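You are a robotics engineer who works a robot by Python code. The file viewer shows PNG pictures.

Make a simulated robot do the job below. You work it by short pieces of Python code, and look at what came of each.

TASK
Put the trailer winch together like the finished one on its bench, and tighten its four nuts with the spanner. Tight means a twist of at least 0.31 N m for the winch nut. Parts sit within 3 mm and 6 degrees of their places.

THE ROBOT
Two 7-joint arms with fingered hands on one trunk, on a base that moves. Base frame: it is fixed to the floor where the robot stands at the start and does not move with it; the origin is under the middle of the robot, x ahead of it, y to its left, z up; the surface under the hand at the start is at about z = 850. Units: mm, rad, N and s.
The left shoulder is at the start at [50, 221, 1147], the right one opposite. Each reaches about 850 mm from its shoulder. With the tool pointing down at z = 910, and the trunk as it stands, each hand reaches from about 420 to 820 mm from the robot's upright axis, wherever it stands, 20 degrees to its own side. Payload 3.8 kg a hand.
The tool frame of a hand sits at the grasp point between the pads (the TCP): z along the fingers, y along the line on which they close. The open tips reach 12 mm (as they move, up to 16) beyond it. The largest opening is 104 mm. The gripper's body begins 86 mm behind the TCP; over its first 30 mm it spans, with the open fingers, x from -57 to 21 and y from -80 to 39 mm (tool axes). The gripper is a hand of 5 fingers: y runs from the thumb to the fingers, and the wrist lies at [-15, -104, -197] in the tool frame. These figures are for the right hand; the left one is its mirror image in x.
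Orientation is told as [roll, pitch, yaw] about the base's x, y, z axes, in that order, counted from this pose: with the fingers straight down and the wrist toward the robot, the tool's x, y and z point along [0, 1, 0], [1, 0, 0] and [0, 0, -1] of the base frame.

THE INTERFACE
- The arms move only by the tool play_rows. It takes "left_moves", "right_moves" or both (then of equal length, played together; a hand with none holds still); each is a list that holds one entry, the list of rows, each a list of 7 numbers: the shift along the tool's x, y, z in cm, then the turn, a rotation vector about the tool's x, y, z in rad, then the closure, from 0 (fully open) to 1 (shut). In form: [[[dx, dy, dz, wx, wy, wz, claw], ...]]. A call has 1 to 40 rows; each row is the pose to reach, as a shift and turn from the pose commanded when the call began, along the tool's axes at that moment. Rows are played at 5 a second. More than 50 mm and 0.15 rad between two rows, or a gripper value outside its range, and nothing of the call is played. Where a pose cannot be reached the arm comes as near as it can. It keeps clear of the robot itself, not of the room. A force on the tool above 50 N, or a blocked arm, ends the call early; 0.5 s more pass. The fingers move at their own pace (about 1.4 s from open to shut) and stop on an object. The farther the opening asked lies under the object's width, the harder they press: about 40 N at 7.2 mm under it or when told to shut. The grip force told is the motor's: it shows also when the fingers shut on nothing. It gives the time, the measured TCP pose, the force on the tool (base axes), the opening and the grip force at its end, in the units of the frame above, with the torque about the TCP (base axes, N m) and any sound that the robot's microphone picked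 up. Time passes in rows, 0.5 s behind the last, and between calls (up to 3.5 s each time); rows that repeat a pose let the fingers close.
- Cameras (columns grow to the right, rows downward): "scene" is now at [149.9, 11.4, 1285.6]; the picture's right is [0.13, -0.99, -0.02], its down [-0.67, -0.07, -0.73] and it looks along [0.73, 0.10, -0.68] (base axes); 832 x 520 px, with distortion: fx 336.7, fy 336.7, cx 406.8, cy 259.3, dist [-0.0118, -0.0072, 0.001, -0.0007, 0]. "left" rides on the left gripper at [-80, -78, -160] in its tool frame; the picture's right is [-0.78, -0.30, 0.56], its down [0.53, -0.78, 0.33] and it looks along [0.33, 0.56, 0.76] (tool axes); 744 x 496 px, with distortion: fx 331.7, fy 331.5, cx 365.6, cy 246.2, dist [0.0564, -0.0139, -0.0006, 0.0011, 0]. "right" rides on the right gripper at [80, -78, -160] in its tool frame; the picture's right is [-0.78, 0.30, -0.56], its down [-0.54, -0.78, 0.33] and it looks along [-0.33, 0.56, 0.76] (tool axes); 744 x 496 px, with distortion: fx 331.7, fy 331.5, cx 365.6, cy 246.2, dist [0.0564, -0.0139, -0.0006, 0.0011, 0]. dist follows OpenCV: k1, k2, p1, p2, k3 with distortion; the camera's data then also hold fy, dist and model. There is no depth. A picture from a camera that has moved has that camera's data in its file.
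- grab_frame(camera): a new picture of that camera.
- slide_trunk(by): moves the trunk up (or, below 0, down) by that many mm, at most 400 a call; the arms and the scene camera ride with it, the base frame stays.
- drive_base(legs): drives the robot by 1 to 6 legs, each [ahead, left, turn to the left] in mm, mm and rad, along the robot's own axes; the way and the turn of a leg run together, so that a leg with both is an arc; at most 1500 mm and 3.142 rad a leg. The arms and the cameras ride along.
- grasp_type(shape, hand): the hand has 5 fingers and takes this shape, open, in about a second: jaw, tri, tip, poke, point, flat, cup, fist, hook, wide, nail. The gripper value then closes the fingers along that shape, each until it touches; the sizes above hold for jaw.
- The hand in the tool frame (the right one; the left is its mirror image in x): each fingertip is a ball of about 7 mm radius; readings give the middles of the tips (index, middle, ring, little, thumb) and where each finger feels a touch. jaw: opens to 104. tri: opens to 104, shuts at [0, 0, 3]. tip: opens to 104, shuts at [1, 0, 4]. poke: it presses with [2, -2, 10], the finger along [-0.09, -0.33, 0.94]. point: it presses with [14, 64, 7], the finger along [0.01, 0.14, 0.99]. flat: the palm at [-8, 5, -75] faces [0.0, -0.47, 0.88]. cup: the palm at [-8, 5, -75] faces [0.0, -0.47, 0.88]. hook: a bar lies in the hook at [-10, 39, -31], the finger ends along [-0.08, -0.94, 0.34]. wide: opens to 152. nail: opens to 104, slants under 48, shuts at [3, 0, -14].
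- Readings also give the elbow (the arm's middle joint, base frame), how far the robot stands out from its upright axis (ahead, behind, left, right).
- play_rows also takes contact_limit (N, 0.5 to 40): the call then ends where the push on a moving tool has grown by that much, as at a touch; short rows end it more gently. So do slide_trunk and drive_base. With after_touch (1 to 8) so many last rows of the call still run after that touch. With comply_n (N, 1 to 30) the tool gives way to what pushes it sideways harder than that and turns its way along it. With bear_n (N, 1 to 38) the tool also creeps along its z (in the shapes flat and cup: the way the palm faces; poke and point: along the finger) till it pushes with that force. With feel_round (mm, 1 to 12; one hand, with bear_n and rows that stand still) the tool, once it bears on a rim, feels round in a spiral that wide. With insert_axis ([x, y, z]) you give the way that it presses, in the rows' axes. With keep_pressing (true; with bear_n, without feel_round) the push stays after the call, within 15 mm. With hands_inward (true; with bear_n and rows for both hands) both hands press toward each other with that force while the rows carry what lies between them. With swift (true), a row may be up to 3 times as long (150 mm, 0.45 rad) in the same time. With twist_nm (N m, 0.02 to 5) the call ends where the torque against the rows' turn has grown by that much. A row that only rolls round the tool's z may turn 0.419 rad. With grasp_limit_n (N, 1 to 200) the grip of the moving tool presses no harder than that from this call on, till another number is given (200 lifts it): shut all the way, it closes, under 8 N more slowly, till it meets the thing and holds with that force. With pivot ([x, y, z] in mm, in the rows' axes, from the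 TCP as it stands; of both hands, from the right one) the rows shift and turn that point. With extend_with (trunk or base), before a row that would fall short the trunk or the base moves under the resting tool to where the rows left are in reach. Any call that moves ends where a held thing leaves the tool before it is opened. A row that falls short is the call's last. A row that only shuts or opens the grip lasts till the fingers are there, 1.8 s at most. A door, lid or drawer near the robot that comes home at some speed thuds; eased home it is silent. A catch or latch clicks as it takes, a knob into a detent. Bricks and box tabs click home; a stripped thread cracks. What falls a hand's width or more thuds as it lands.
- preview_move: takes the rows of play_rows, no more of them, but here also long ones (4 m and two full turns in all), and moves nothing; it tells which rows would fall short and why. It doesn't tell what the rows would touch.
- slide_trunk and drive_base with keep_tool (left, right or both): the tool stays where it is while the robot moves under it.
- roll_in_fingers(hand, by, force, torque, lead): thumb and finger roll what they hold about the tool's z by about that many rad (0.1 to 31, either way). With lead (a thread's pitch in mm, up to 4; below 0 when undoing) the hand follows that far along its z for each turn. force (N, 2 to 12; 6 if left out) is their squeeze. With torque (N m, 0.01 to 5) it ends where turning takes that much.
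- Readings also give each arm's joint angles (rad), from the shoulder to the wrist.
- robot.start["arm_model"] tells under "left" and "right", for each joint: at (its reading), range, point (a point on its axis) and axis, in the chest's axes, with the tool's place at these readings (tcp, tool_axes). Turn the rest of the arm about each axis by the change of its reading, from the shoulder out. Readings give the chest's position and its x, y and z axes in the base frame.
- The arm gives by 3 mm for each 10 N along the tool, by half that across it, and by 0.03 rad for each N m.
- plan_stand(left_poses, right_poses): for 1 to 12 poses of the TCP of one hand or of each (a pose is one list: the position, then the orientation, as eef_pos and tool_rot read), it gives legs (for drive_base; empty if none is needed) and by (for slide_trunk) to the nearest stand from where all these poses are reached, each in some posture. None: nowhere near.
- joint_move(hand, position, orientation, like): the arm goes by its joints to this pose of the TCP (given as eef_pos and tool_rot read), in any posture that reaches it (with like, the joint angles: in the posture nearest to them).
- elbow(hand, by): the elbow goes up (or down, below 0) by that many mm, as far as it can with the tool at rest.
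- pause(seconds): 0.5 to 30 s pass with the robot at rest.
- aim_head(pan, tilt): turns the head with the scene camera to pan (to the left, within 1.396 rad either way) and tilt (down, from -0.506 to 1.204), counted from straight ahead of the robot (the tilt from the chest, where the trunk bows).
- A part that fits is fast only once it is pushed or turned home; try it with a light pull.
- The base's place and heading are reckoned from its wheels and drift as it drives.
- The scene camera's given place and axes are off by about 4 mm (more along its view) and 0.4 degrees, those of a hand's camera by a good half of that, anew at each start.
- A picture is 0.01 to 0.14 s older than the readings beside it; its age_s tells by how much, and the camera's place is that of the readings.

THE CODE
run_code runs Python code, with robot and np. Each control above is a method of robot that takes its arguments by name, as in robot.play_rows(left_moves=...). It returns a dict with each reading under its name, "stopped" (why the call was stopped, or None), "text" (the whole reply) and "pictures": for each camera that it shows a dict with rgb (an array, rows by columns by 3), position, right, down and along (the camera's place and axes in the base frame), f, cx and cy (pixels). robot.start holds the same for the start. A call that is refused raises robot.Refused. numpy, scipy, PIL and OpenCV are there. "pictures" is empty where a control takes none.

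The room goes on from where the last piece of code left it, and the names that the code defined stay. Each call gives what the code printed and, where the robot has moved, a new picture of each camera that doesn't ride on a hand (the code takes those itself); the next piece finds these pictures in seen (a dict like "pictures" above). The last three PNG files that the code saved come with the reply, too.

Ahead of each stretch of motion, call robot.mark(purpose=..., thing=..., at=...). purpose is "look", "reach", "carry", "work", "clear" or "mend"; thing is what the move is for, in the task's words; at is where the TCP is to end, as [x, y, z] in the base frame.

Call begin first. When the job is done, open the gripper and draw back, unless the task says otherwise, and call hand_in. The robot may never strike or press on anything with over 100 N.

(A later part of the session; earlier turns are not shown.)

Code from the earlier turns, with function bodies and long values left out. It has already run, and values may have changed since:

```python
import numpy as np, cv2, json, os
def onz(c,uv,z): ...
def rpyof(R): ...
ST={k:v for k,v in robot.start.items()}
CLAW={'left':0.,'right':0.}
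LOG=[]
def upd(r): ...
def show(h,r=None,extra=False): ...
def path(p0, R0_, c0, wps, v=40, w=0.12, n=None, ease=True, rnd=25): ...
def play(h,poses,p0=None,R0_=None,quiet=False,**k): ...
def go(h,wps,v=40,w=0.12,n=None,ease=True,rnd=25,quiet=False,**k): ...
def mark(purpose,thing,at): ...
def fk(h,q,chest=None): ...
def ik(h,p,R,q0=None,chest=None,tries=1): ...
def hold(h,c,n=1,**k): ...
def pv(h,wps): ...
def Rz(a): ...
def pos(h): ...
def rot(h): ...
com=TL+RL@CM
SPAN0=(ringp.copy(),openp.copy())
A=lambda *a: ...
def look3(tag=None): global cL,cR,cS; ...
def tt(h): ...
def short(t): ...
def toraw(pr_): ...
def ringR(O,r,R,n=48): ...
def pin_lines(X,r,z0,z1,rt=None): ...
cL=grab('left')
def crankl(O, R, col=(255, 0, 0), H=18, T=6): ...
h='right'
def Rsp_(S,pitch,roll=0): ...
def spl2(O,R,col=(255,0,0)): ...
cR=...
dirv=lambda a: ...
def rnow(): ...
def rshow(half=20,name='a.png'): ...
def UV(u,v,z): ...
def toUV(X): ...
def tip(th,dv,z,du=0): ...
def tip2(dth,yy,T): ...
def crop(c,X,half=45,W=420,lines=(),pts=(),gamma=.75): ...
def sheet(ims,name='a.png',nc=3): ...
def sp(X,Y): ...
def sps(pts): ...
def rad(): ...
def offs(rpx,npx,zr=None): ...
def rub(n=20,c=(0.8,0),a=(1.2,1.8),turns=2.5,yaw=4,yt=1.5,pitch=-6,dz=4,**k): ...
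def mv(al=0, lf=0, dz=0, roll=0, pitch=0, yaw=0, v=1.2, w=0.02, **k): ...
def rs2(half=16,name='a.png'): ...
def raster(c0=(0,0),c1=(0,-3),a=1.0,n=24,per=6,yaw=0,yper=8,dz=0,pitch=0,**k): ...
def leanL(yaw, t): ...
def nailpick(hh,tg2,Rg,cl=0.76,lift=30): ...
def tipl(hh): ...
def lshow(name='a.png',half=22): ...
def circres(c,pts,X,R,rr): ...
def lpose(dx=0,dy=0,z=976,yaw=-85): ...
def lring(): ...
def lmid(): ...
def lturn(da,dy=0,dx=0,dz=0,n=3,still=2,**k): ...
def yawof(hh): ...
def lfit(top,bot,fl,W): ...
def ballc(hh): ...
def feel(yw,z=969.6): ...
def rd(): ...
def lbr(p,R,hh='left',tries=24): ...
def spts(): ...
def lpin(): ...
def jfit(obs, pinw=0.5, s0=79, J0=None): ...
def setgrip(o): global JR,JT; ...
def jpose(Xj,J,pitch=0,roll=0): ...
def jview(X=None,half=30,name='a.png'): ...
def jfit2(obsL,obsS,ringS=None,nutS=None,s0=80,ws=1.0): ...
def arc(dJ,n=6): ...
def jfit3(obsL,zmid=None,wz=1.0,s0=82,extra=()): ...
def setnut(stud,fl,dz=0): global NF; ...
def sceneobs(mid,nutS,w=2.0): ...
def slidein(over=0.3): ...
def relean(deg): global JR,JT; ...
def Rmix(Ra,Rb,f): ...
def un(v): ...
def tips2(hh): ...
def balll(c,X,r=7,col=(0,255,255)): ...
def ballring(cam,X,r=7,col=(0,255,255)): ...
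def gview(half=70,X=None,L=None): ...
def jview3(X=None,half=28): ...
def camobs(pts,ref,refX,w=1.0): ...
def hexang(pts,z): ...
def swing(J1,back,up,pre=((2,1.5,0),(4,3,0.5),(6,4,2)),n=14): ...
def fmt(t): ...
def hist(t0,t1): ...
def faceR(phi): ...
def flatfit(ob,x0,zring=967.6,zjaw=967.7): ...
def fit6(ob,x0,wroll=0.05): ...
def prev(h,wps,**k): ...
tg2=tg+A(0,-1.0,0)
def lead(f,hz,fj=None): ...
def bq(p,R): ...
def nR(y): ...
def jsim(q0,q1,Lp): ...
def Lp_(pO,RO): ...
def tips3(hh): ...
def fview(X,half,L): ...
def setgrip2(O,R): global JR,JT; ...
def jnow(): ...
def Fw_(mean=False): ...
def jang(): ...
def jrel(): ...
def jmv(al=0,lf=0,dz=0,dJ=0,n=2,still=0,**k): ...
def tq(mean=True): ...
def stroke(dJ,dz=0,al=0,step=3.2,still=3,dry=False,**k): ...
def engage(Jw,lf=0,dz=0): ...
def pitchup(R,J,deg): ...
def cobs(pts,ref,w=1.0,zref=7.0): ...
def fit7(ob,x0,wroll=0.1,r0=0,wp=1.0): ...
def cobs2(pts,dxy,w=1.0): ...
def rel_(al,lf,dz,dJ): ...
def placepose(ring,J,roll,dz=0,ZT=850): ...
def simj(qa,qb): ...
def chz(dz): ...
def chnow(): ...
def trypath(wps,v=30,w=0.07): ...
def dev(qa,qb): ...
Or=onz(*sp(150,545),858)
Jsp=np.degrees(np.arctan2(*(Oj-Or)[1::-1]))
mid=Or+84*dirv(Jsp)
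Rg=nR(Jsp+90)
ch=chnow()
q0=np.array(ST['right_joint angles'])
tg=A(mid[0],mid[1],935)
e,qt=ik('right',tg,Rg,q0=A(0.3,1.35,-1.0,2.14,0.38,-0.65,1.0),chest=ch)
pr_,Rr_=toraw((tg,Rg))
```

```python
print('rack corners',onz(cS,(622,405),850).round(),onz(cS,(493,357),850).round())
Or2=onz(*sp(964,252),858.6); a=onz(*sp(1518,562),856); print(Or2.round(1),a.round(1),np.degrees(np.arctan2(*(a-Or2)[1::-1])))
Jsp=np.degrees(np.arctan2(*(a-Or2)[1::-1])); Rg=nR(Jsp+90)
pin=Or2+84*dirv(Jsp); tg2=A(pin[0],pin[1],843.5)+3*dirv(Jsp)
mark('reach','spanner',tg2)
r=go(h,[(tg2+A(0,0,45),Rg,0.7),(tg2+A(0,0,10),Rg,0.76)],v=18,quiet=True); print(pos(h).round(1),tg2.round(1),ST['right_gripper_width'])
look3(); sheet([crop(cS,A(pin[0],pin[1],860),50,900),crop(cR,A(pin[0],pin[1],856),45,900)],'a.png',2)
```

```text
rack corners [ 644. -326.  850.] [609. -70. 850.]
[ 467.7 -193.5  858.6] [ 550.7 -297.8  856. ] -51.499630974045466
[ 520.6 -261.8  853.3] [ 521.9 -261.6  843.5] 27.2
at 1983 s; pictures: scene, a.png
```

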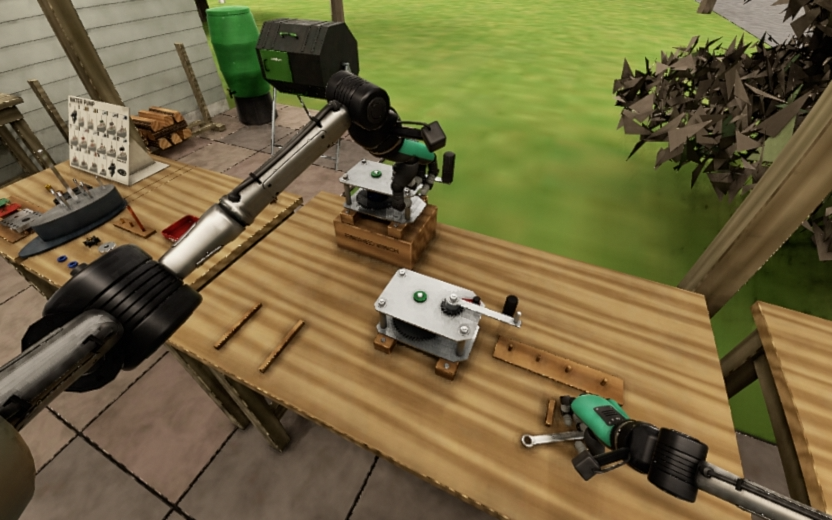

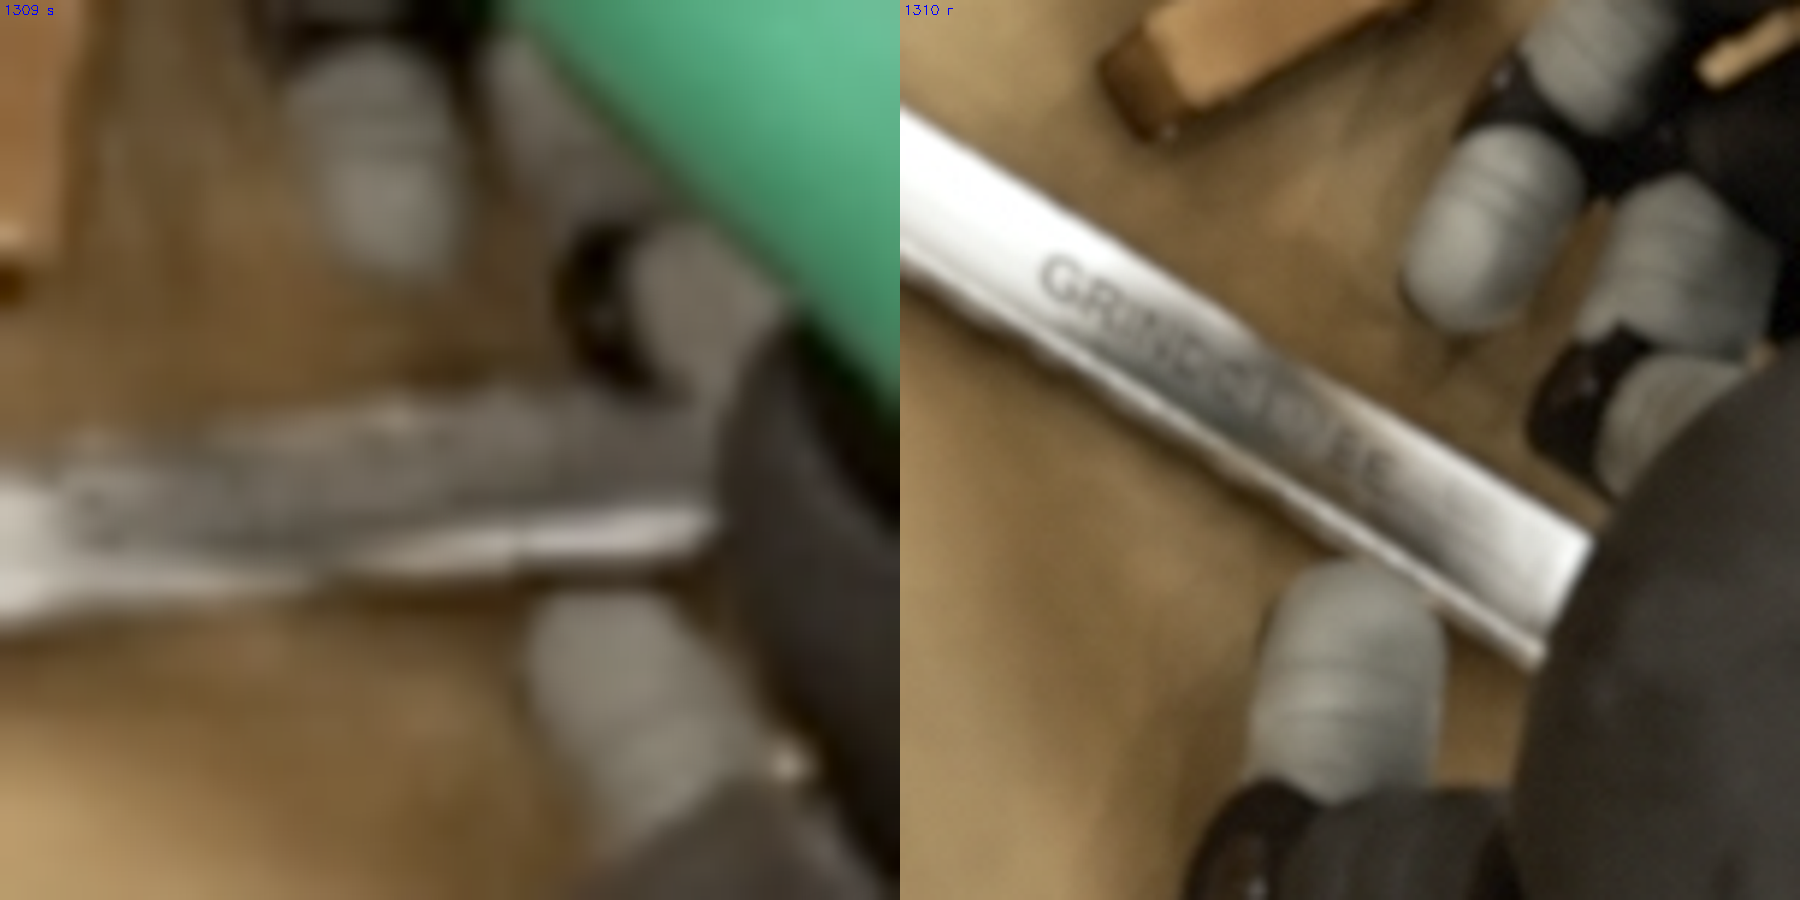

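```python
p=nailpick(h,tg2,Rg,0.76,lift=0)
print(ST['right_gripper_width'],tt(h))
if ST['right_gripper_width']>5:
    mark('carry','spanner',A(513,-409,844))
    r=go(h,[(p+A(0,0,6),rot(h),1)],v=4); 
look3(); sheet([crop(cS,A(pin[0],pin[1],860),100,900),crop(cR,A(pin[0],pin[1],860),90,900)],'a.png',2)
```

```text
right t 1987.4 pos [541.1, -252.4, 844.1] rot [-0.2 -0.1 39.4] F [0.3, -0.5, 2.6] T [0.01, 0.01, -0.02] w 8.1 g 4.8 stopped None
   | left_mean force: [-0.18, -0.16, 0.03]
   | right_mean force: [-0.59, -0.81, 3.16]
   | right_touch: [[3.3, 5.1, -9.6], -, -, -, [1.4, -8.3, -10.2]]
   | right joints allow a turn about the tool's z of: [3.84, -0.349]
8.1 [3.3, 5.1, -9.6] None [1.4, -8.3, -10.2]
right t 1989.0 pos [541.1, -251.8, 849.9] rot [-0.3  0.1 39.4] F [0.4, -0.9, -0.6] T [0.02, 0.02, -0.01] w 7.6 g 5.4 stopped None
   | right_touch: [[2.1, 4.6, -10.3], -, -, -, [2.0, -7.5, -9.1]]
   | right joints allow a turn about the tool's z of: [2.269, -0.349]
at 1989 s; pictures: scene, a.png
```

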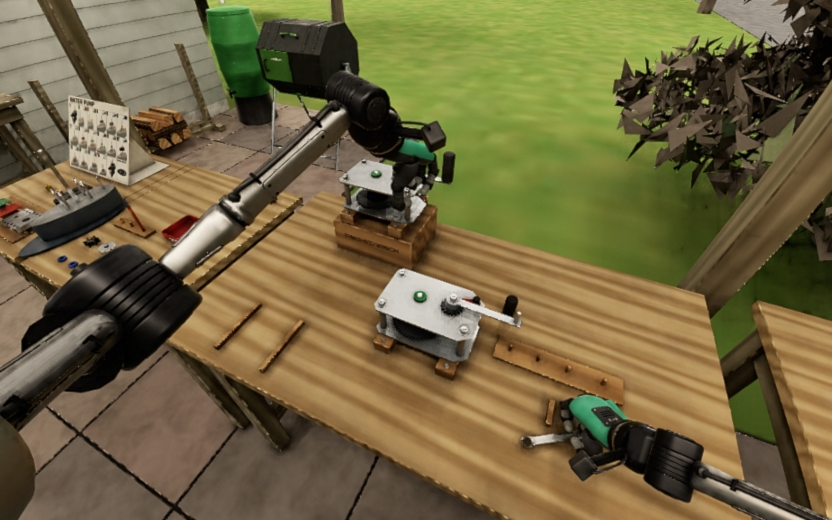

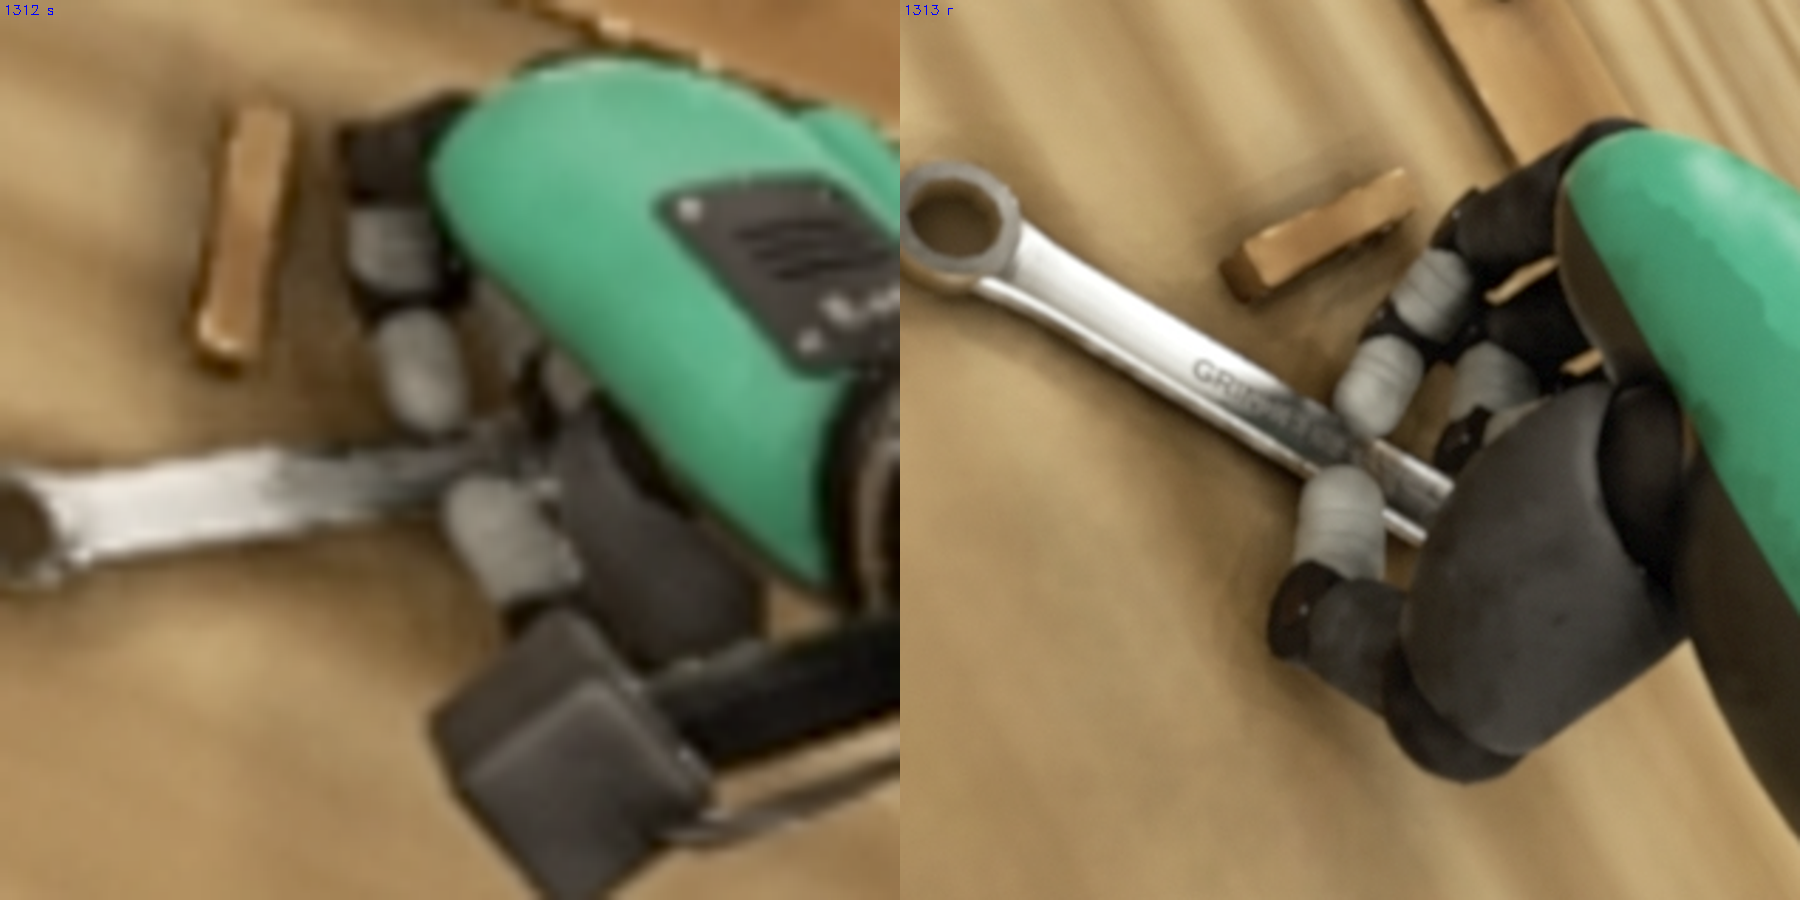

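```python
J1=np.degrees(np.arctan2(*(SPAN0[1]-SPAN0[0])[1::-1])); pin1=SPAN0[0]+87*dirv(J1); z_=pos(h)[2]
best=None
for Jf in (J1,J1-5,J1-10):
    wp=[(A(520,-310,z_),nR(Jsp+90+8),1),(A(pin1[0],pin1[1],z_-1),nR(Jf+90),1)]
    rows=path(pos(h),rot(h),1,wp,12,0.06); t=short(pv(h,[(a,b) for a,b,c in rows])); print(Jf,len(rows),t[:200])
    if t.startswith('every'): best=rows; break
if best:
    r=play(h,best,contact_limit=5); print(ST['right_joint angles'])
    look3(); L=[(np.array(SPAN0),(0,255,0))]
    sheet([crop(cS,A(pin1[0],pin1[1],860),110,900,L),crop(cR,A(pin1[0],pin1[1],860),100,900,L)],'a.png',2)
```

```text
8.82168134420753 22 every row is in reach
right t 1995.7 pos [533.7, -398.9, 849.1] rot [ 0.1 -0.4 99.4] F [0.2, -0.1, -0.7] T [0.0, 0.06, 0.03] w 7.5 g 5.1 stopped None
   | right_touch: [[2.8, 5.0, -8.6], -, -, -, [1.0, -7.8, -8.9]]
   | right joints allow a turn about the tool's z of: [0.524, -3.84]
[1.354, 1.328, -2.409, 1.477, -0.244, 0.614, 0.901]
at 1996 s; pictures: scene, a.png
```

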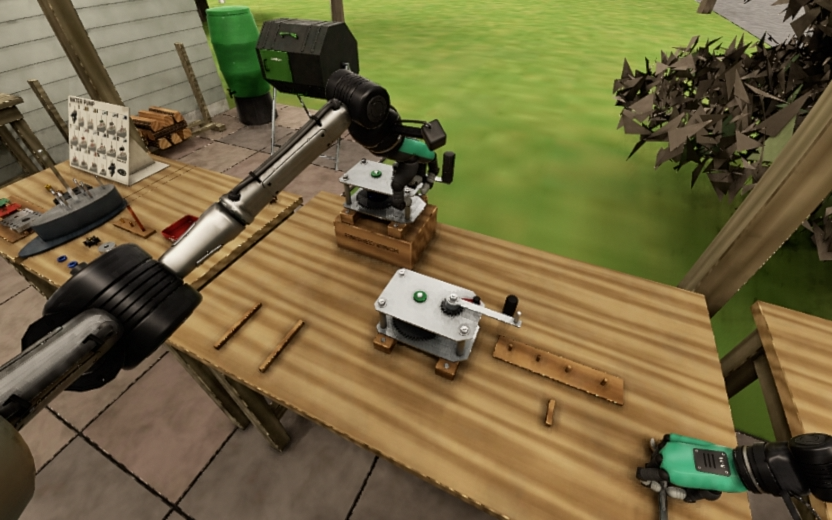

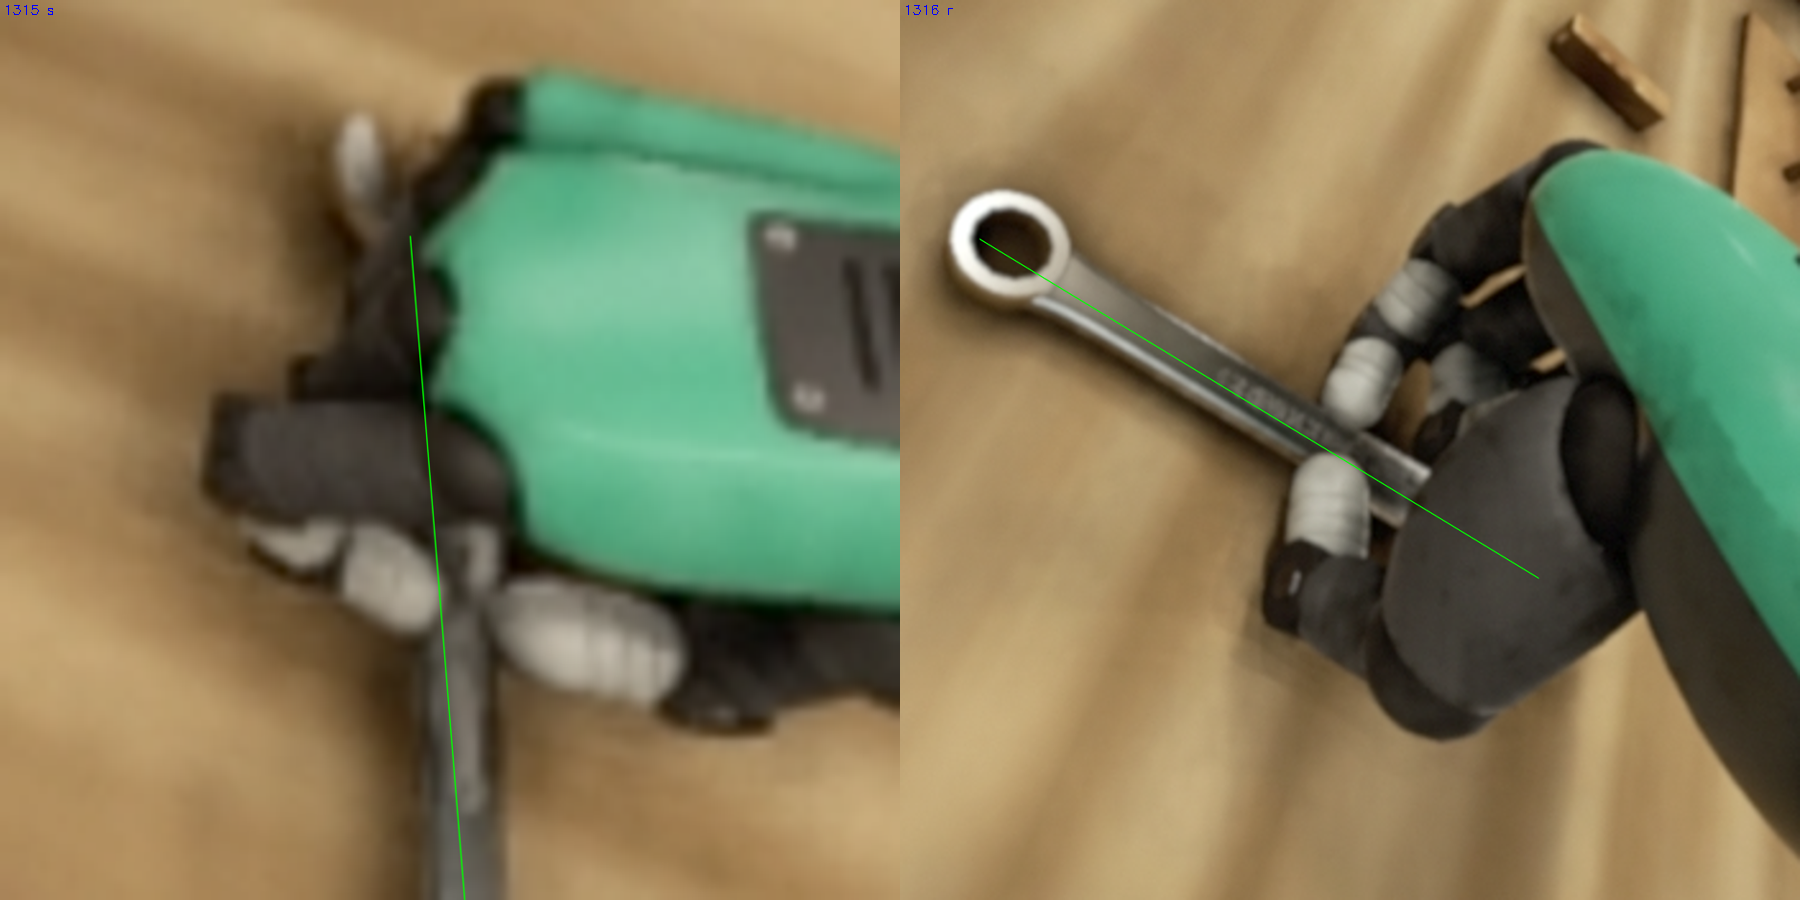

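```python
p=pos(h); R=rot(h)
r=go(h,[(p-A(0,0,4.5),R,1)],v=3,contact_limit=3,quiet=True); print(pos(h).round(1),r['stopped'])
p=pos(h)
mark('clear','spanner',p+A(10,20,60))
r=play(h,[(p,R,0.86),(p,R,0.76),(p+A(0,0,1),R,0.72),(p+A(0,0,8),R,0.7),(p+A(2,3,25),R,0.66),(p+A(8,14,48),R,0.6),(p+A(14,24,60),R,0.6)])
look3(); L=[(np.array(SPAN0),(0,255,0))]
sheet([crop(cS,A(pin1[0],pin1[1],860),110,900,L),crop(cR,A(pin1[0],pin1[1],860),100,900,L)],'a.png',2)
ch=chnow(); q0=np.array(ST['right_joint angles'])
for dz in (0,-60,-120):
    c2=(ch[0]+A(0,0,dz),ch[1])
    for y_ in (70,85,100):
        e,q=ik('right',A(716,-65,904),nR(y_),q0=q0,chest=c2); e2,q2=ik('right',A(601.5,-97,1085),nR(y_),q0=q,chest=c2)
        print(dz,y_,round(e,1),q.round(2),round(e2,1),q2.round(2))
```

```text
[ 513.8 -409.3  844.1] stopped in row 4 (right hand): the force on the tool changed by as much as was asked; the commanded pose now lies on the row's line, as far along as the tool got
right t 1999.6 pos [547.6, -374.4, 904.6] rot [ 0.1 -0.1 99.8] F [-0.2, -0.6, 0.8] T [0.01, -0.01, 0.03] w 41.5 g 0.0 stopped None
   | right joints allow a turn about the tool's z of: [0.698, -4.014]
0 70 0.0 [ 1.35  0.4  -2.21  0.76 -0.43  0.44  2.07] 5.3 [ 2.14  0.75 -2.57  1.81 -1.12  0.3   3.  ]
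0 85 0.0 [ 1.22  0.27 -2.02  0.37 -0.42  0.8   1.72] 0.0 [ 1.92  0.88 -2.27  1.72 -1.02  0.54  2.57]
0 100 18.3 [ 1.17  0.19 -1.79  0.19 -0.62  1.03  1.48] 0.0 [ 1.69  0.9  -1.96  1.59 -0.98  0.79  2.23]
-60 70 0.0 [ 1.54  0.5  -2.27  0.99 -0.56  0.43  2.27] 1.7 [ 2.3   0.77 -2.57  1.86 -1.06  0.41  3.  ]
-60 85 0.0 [ 1.43  0.45 -2.12  0.77 -0.48  0.7   1.89] 0.0 [ 2.07  0.9  -2.27  1.75 -0.98  0.64  2.6 ]
-60 100 0.2 [ 1.29  0.22 -2.02  0.24 -0.43  1.1   1.54] 0.0 [ 1.97  0.87 -2.18  1.62 -0.79  0.81  2.2 ]
-120 70 0.0 [ 1.68  0.57 -2.27  1.13 -0.71  0.47  2.44] 0.0 [ 2.4   0.81 -2.51  1.86 -1.01  0.56  3.  ]
-120 85 0.0 [ 1.6   0.52 -2.17  0.94 -0.53  0.71  2.01] 0.0 [ 2.2   0.9  -2.27  1.75 -0.91  0.75  2.62]
-120 100 0.0 [ 1.49  0.42 -2.07  0.66 -0.49  1.    1.71] 0.0 [ 2.07  0.88 -2.13  1.62 -0.78  0.93  2.27]
at 2000 s; pictures: scene, a.png
```

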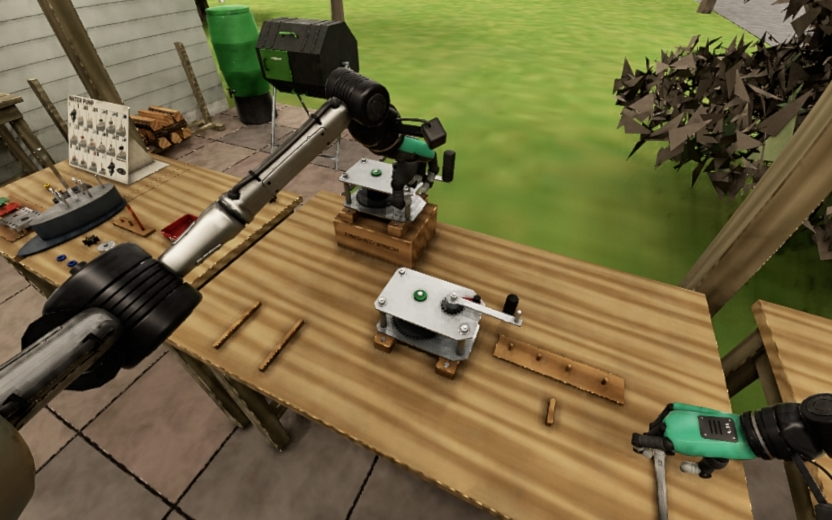

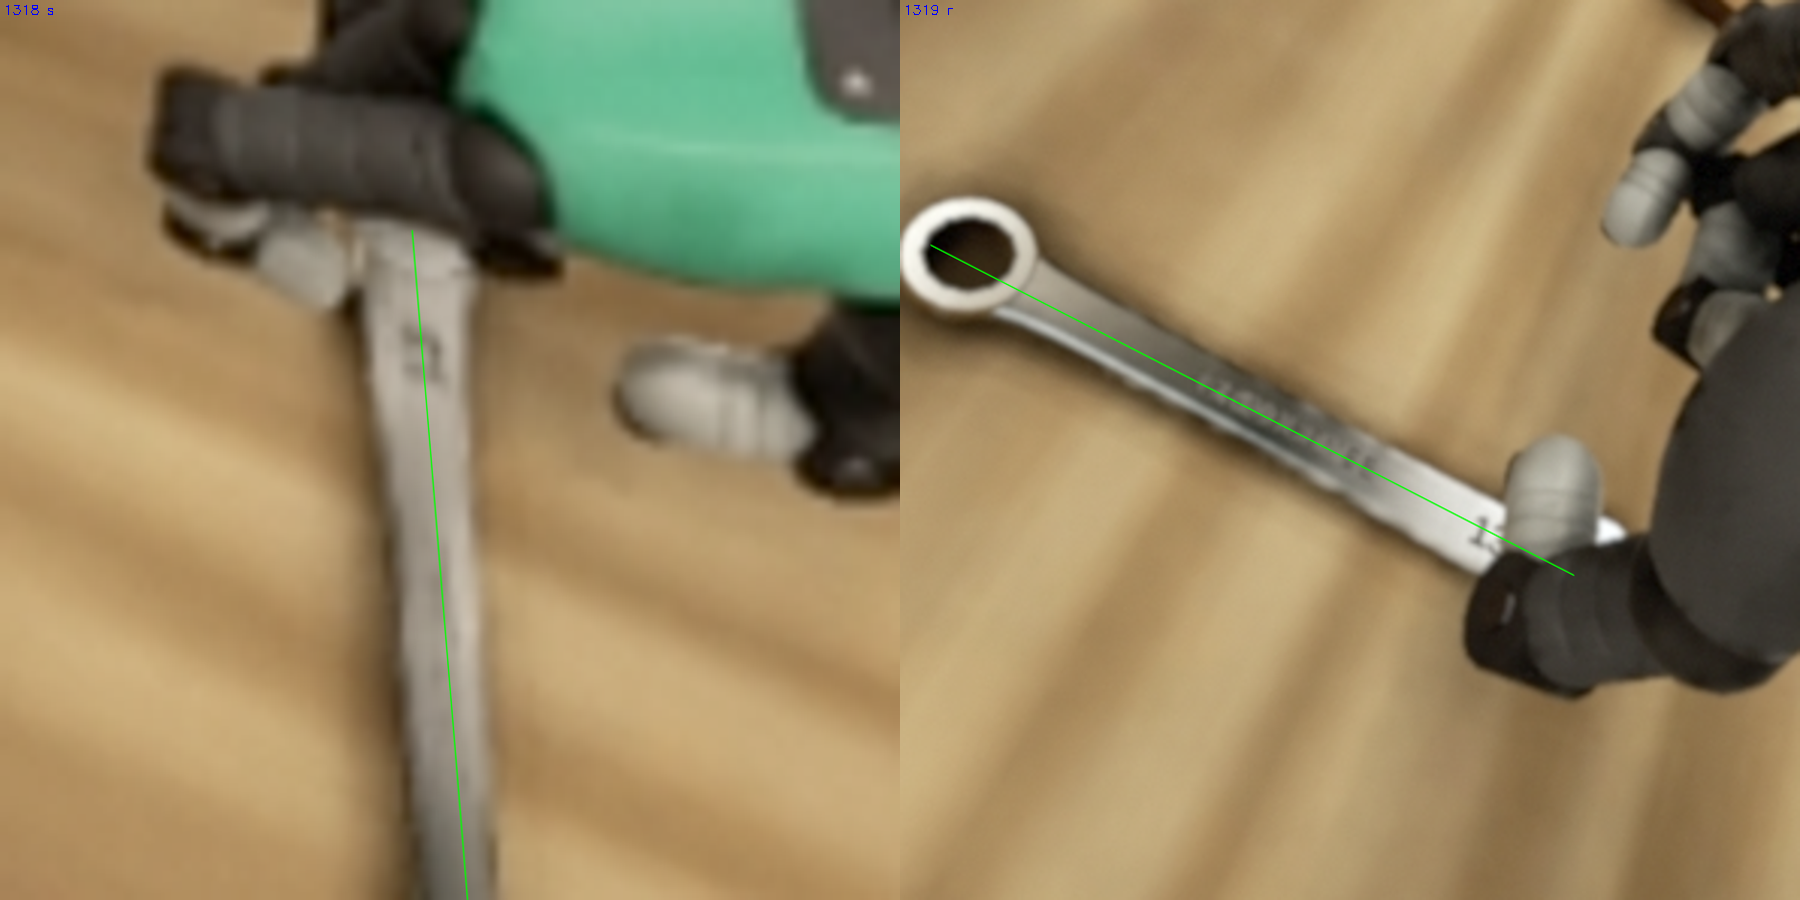

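```python
G=A(716.3,-65.4,920); Rg=nR(83); PN=A(601.3,-97,1019.6)
wp=[(A(660,-230,965),nR(90),0.3),(G+A(0,0,42),Rg,0.48)]
rows=path(pos(h),rot(h),0,wp,38,0.12)
t=short(pv(h,[(a,b) for a,b,c in rows]+[(G-A(0,0,18),Rg),(A(712,-66,1000),Rg),(A(680,-76,1088),Rg),(A(601.5,-97,1090),Rg),(A(601.5,-97,1045),Rg)])); print(len(rows),t)
if t.startswith('every'):
    mark('reach','black grip',G-A(0,0,17))
    r=upd(robot.grasp_type(shape='tri',hand='right')); CLAW[h]=0
    r=go(h,wp,38,0.12); print(pos(h).round(1),ST['right_fingertips'])
    look3(); L=pin_lines(G,11,850,920)+pin_lines(PN,3.5,993.5,1019.6)
    sheet([crop(cS,G,80,900,L),crop(cR,G-A(0,0,20),70,900,L),crop(cL,G,90,900,L),crop(cR,PN-A(0,0,15),40,900,L)],'a.png',2)
```

```text
13 every row is in reach
right t 2003.7 pos [731.7, -52.9, 964.1] rot [ 0.2 -0.5 83.9] F [0.4, -0.1, -1.1] T [0.03, 0.0, 0.01] w 53.2 g 0.2 stopped None
   | right joints allow a turn about the tool's z of: [0.524, -0.175]
[715.1 -65.7 964.1] [[8.4, 33.7, 4.4], [-8.9, 33.6, 4.4], [-24.4, -7.3, -54.7], [-35.4, -8.7, -62.0], [0.1, -33.9, 3.0]]
Traceback (most recent call last):
  File "code903", line 9, in <module>
    look3(); L=pin_lines(G,11,850,920)+pin_lines(PN,3.5,993.5,1019.6)
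               ~~~~~~~~~^^^^^^^^^^^^^^
  File "code424", line 6, in pin_lines
    def pin_lines(X,r,z0,z1,rt=None): return [(ring((X[0],X[1],z0),r),(255,0,0)),(ring((X[0],X[1],z1),rt or r),(255,0,0))]
                                               ~~~~^^^^^^^^^^^^^^^^^^
TypeError: 'numpy.ndarray' object is not callable
at 2004 s; pictures: scene
```

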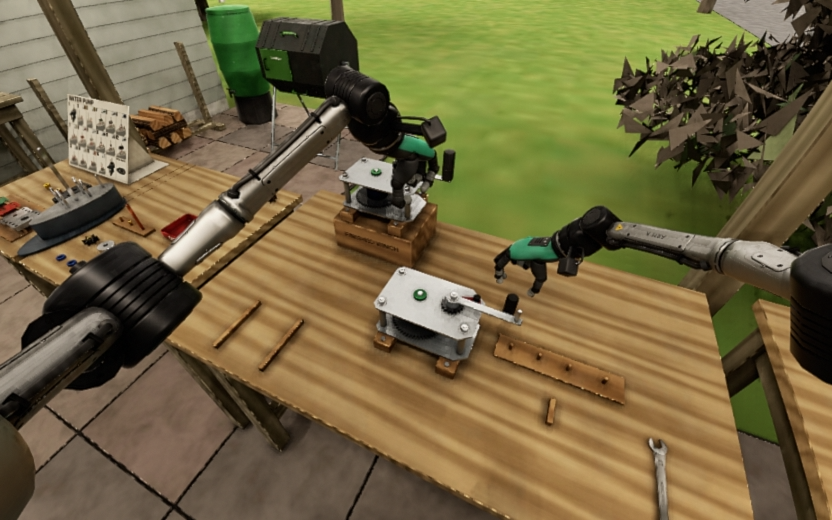

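```python
def cyl(X,r,z0,z1,col=(255,0,0)): return [(ringR(A(X[0],X[1],z0),r,np.eye(3)),col),(ringR(A(X[0],X[1],z1),r,np.eye(3)),col)]
L=cyl(G,11,850,920)+cyl(PN,3.5,993.5,1019.6)
sheet([crop(cS,G,80,900,L),crop(cR,G-A(0,0,20),70,900,L),crop(cL,G,90,900,L),crop(cR,PN-A(0,0,15),40,900,L)],'a.png',2)
```

```text
at 2004 s; pictures: a.png
```

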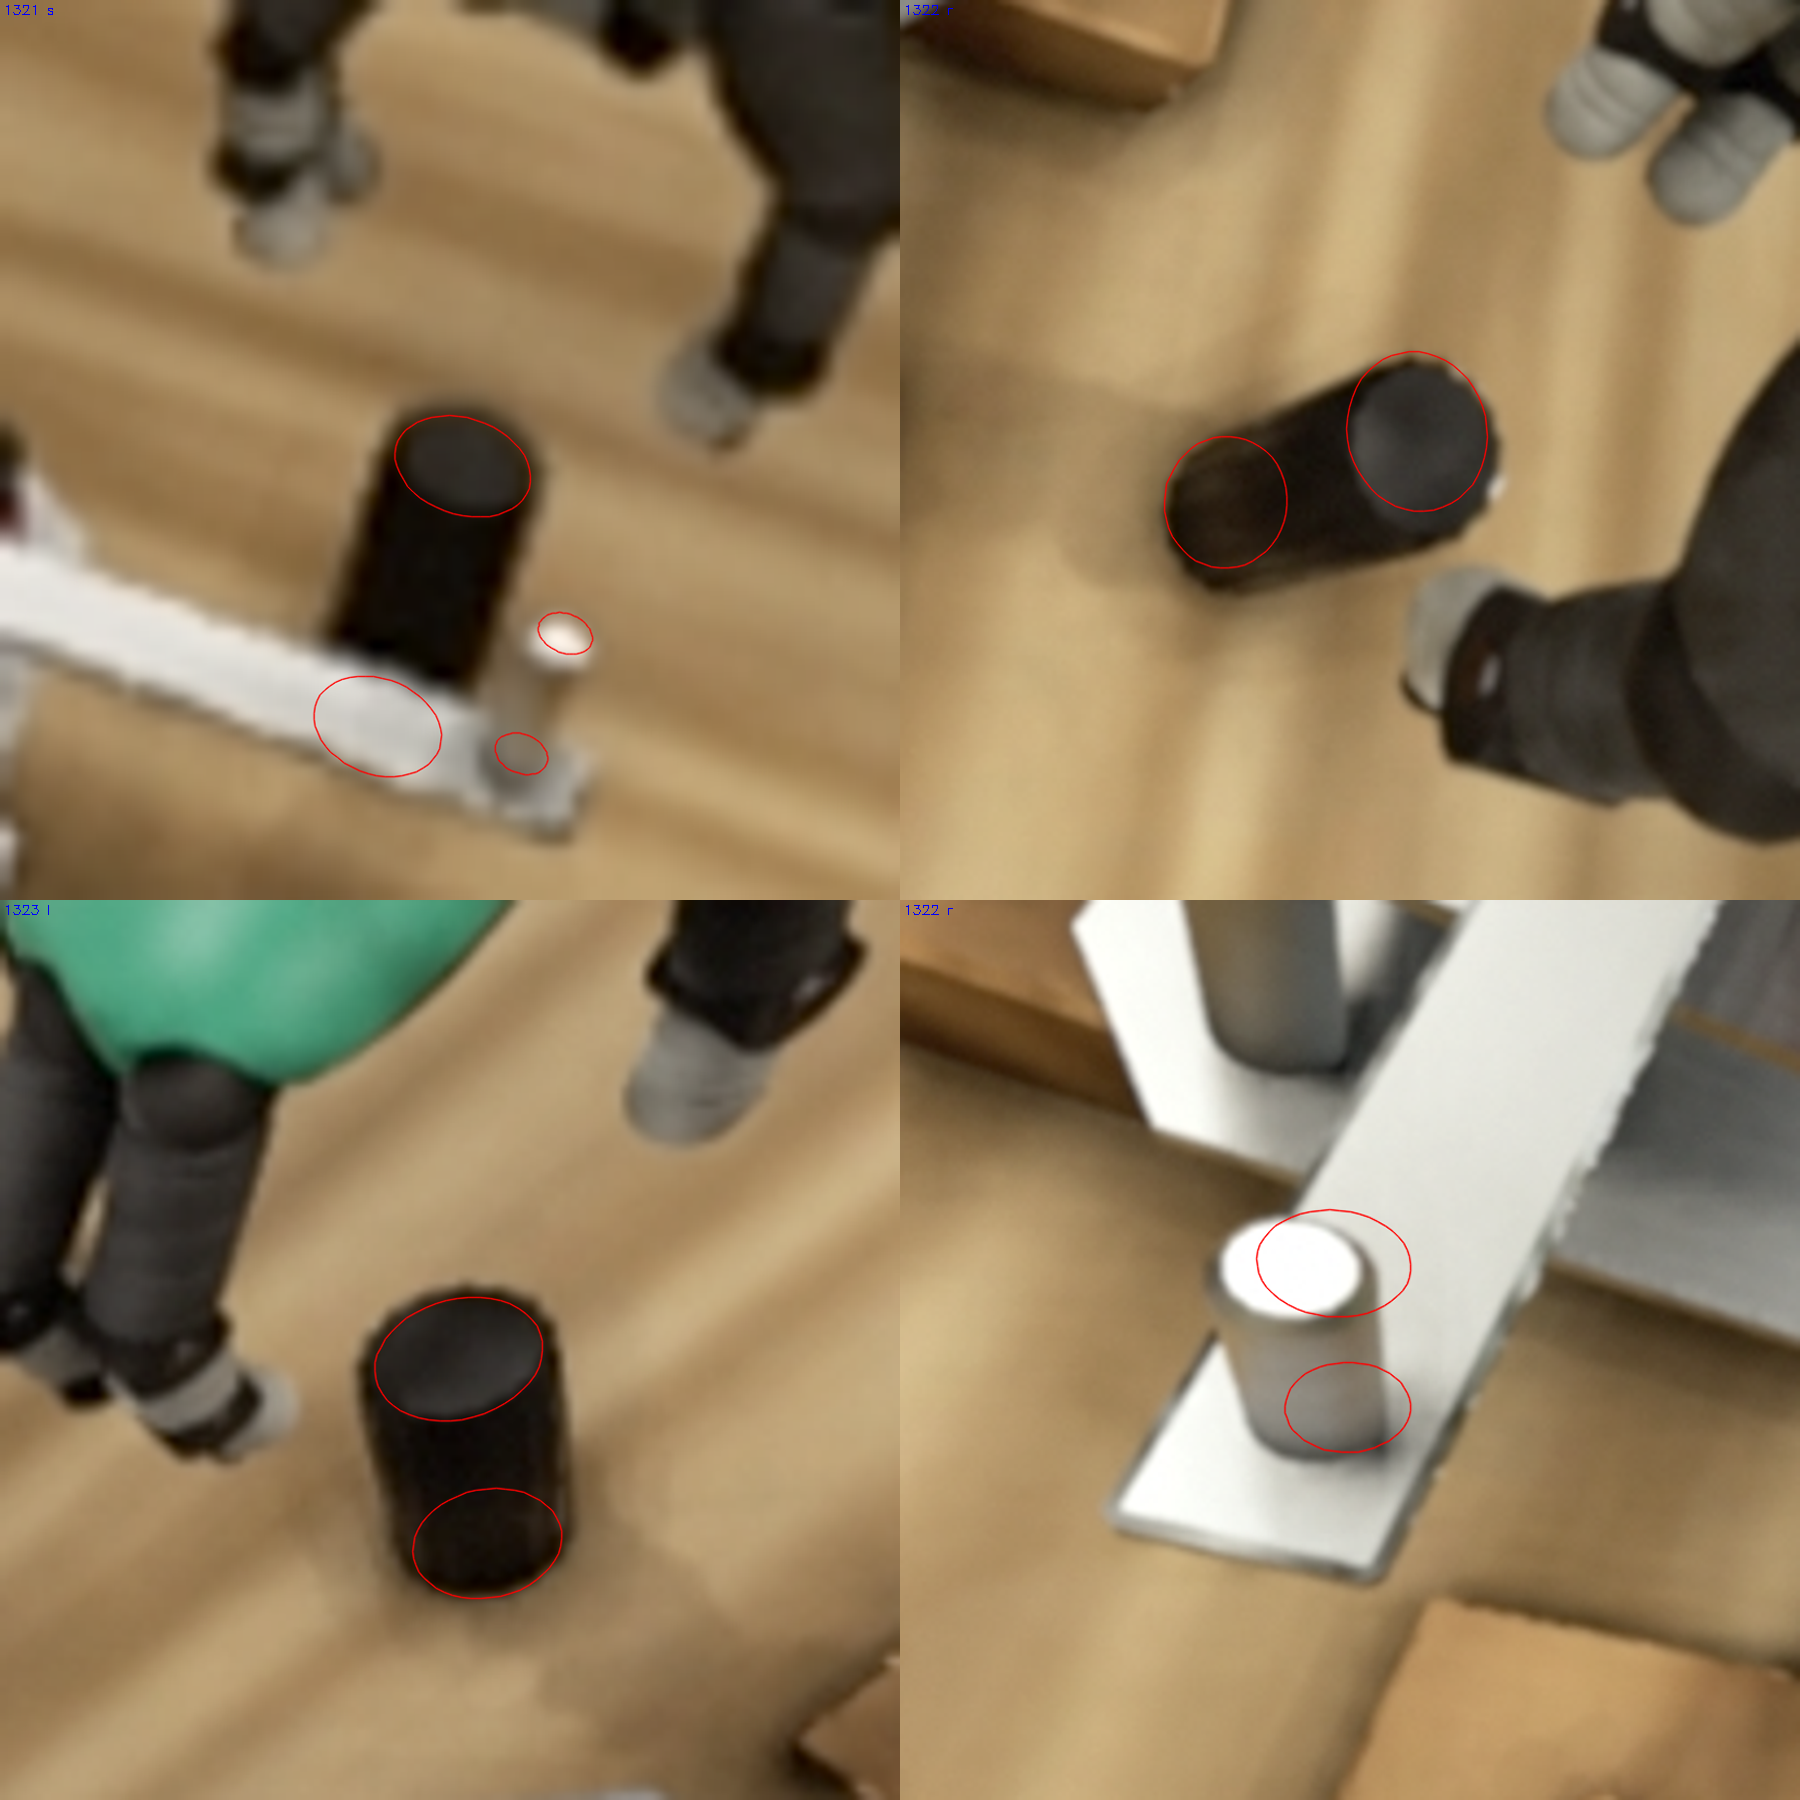

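```python
Gm=onz(*sp(1426,446),920); Pm=onz(*sp(1292,1267),1019.6); Pb=onz(*sp(1316,1412),993.5)
print(Gm.round(1),Pm.round(1),Pb.round(1),'L',onz(*sp(458,1358),920).round(1))
Lc=crankl(A(586,27.1,993.5),Rz(np.radians(97.2)))+[(np.array([UV(66,60,961.5),UV(66,-110,961.5)]),(0,255,0)),(np.array([UV(-66,60,961.5),UV(-66,-110,961.5)]),(0,255,0))]
sheet([crop(cR,A(593,-30,990),85,900,Lc),crop(cL,A(593,-30,990),90,900,Lc)],'a.png',2)
G=Gm.copy(); tgp=G-A(0,0,17)
t=short(pv(h,[(tgp,Rg)])); print(t)
```

```text
[718.1 -67.1 920. ] [ 599.8  -98.3 1019.6] [599.9 -98.2 993.5] L [716.2 -65.5 920. ]
every row is in reach
at 2004 s; pictures: scene, a.png
```

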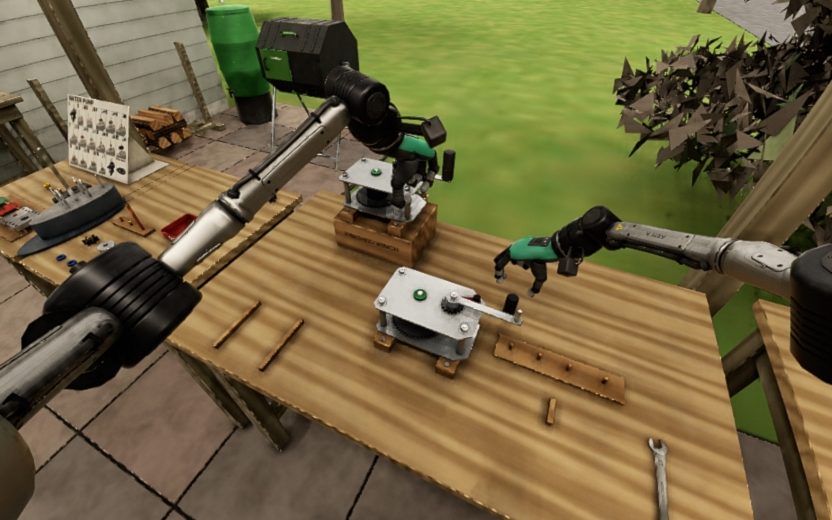

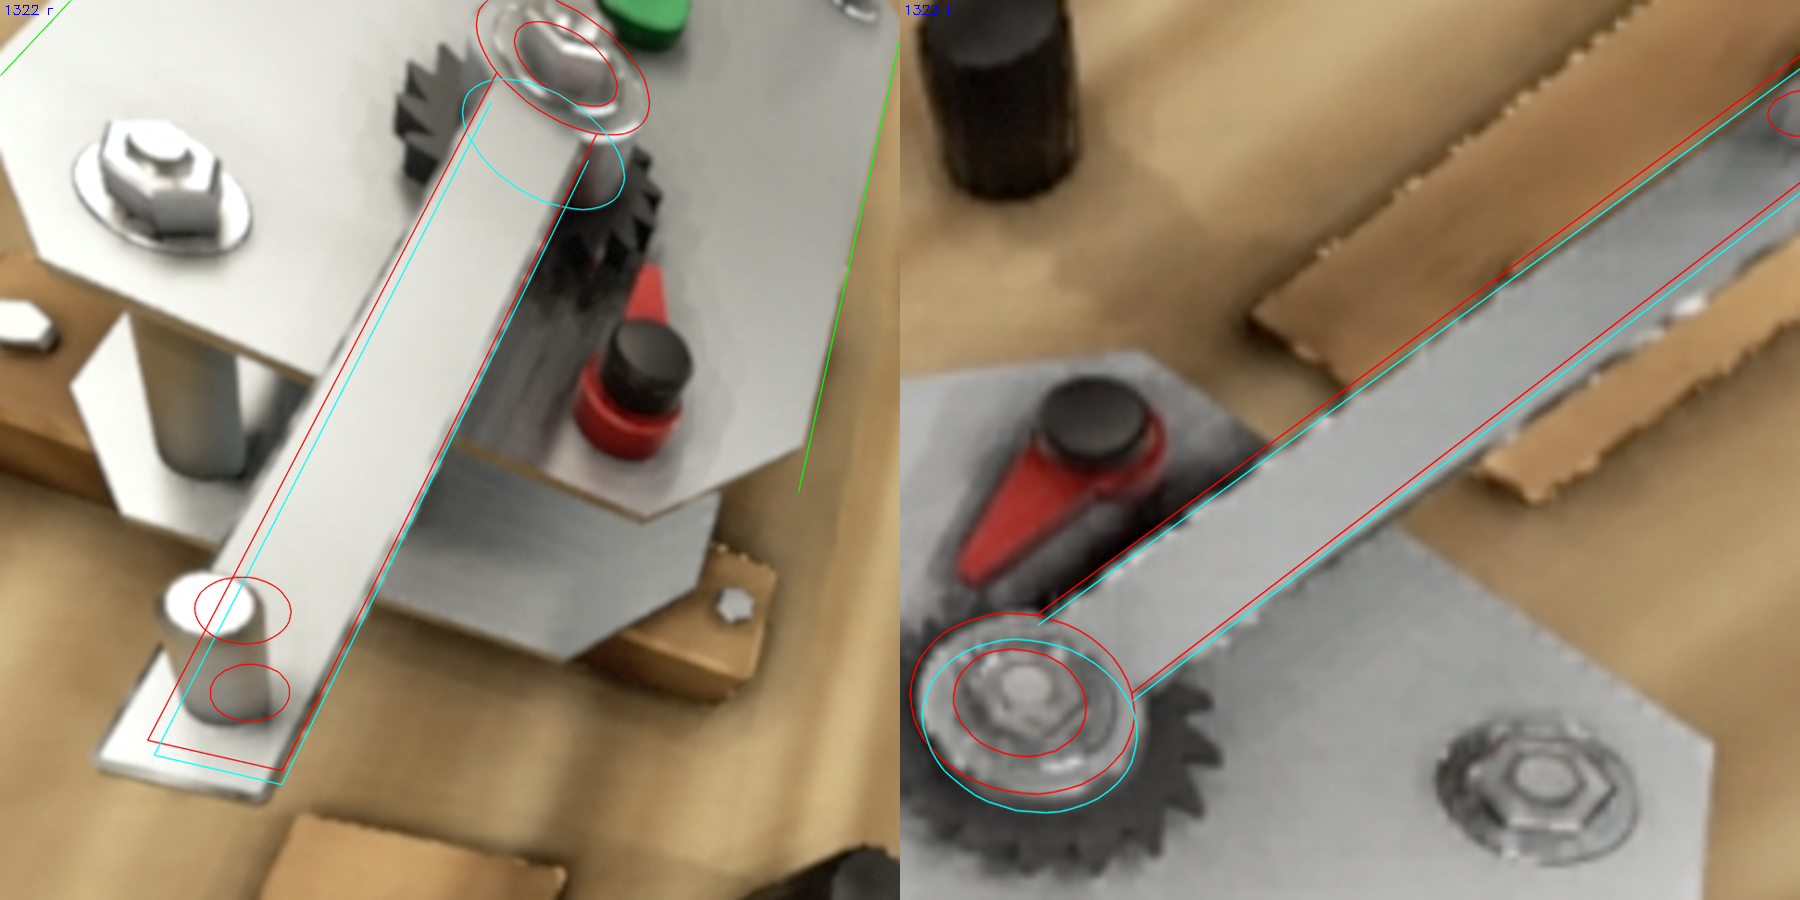

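```python
tgp=A(717.6,-66.8,903)
r=go(h,[(tgp+A(0,0,25),Rg,0.5),(tgp,Rg,0.58)],v=14,contact_limit=5,quiet=True); print(r['stopped'],pos(h).round(1),ST['right_gripper_width'])
if not r['stopped']:
    r=hold(h,1,3,grasp_limit_n=14); print(ST['right_fingertips'])
look3(); L=cyl(G,12.5,850,920)
sheet([crop(cS,G,80,900,L),crop(cR,G-A(0,0,30),70,900,L)],'a.png',2)
```

```text
None [718.4 -65.8 903. ] 42.7
right t 2008.4 pos [735.4, -53.0, 902.8] rot [-0.3  0.2 83.9] F [0.1, -0.3, -0.7] T [0.01, 0.02, -0.01] w 19.6 g 14.0 stopped None
   | left_mean force: [-0.08, 0.1, 0.15]
   | right_mean force: [0.04, -0.05, 0.16]
   | right_touch: [[6.7, 11.9, 3.8], [-7.5, 12.4, 3.9], -, -, [0.6, -14.4, 3.5]]
   | right joints allow a turn about the tool's z of: [0.524, 0.0]
[[9.0, 16.4, 4.7], [-8.1, 17.1, 3.4], [-24.2, -7.2, -60.5], [-35.9, -7.0, -66.0], [0.1, -19.3, 3.2]]
at 2008 s; pictures: scene, a.png
```

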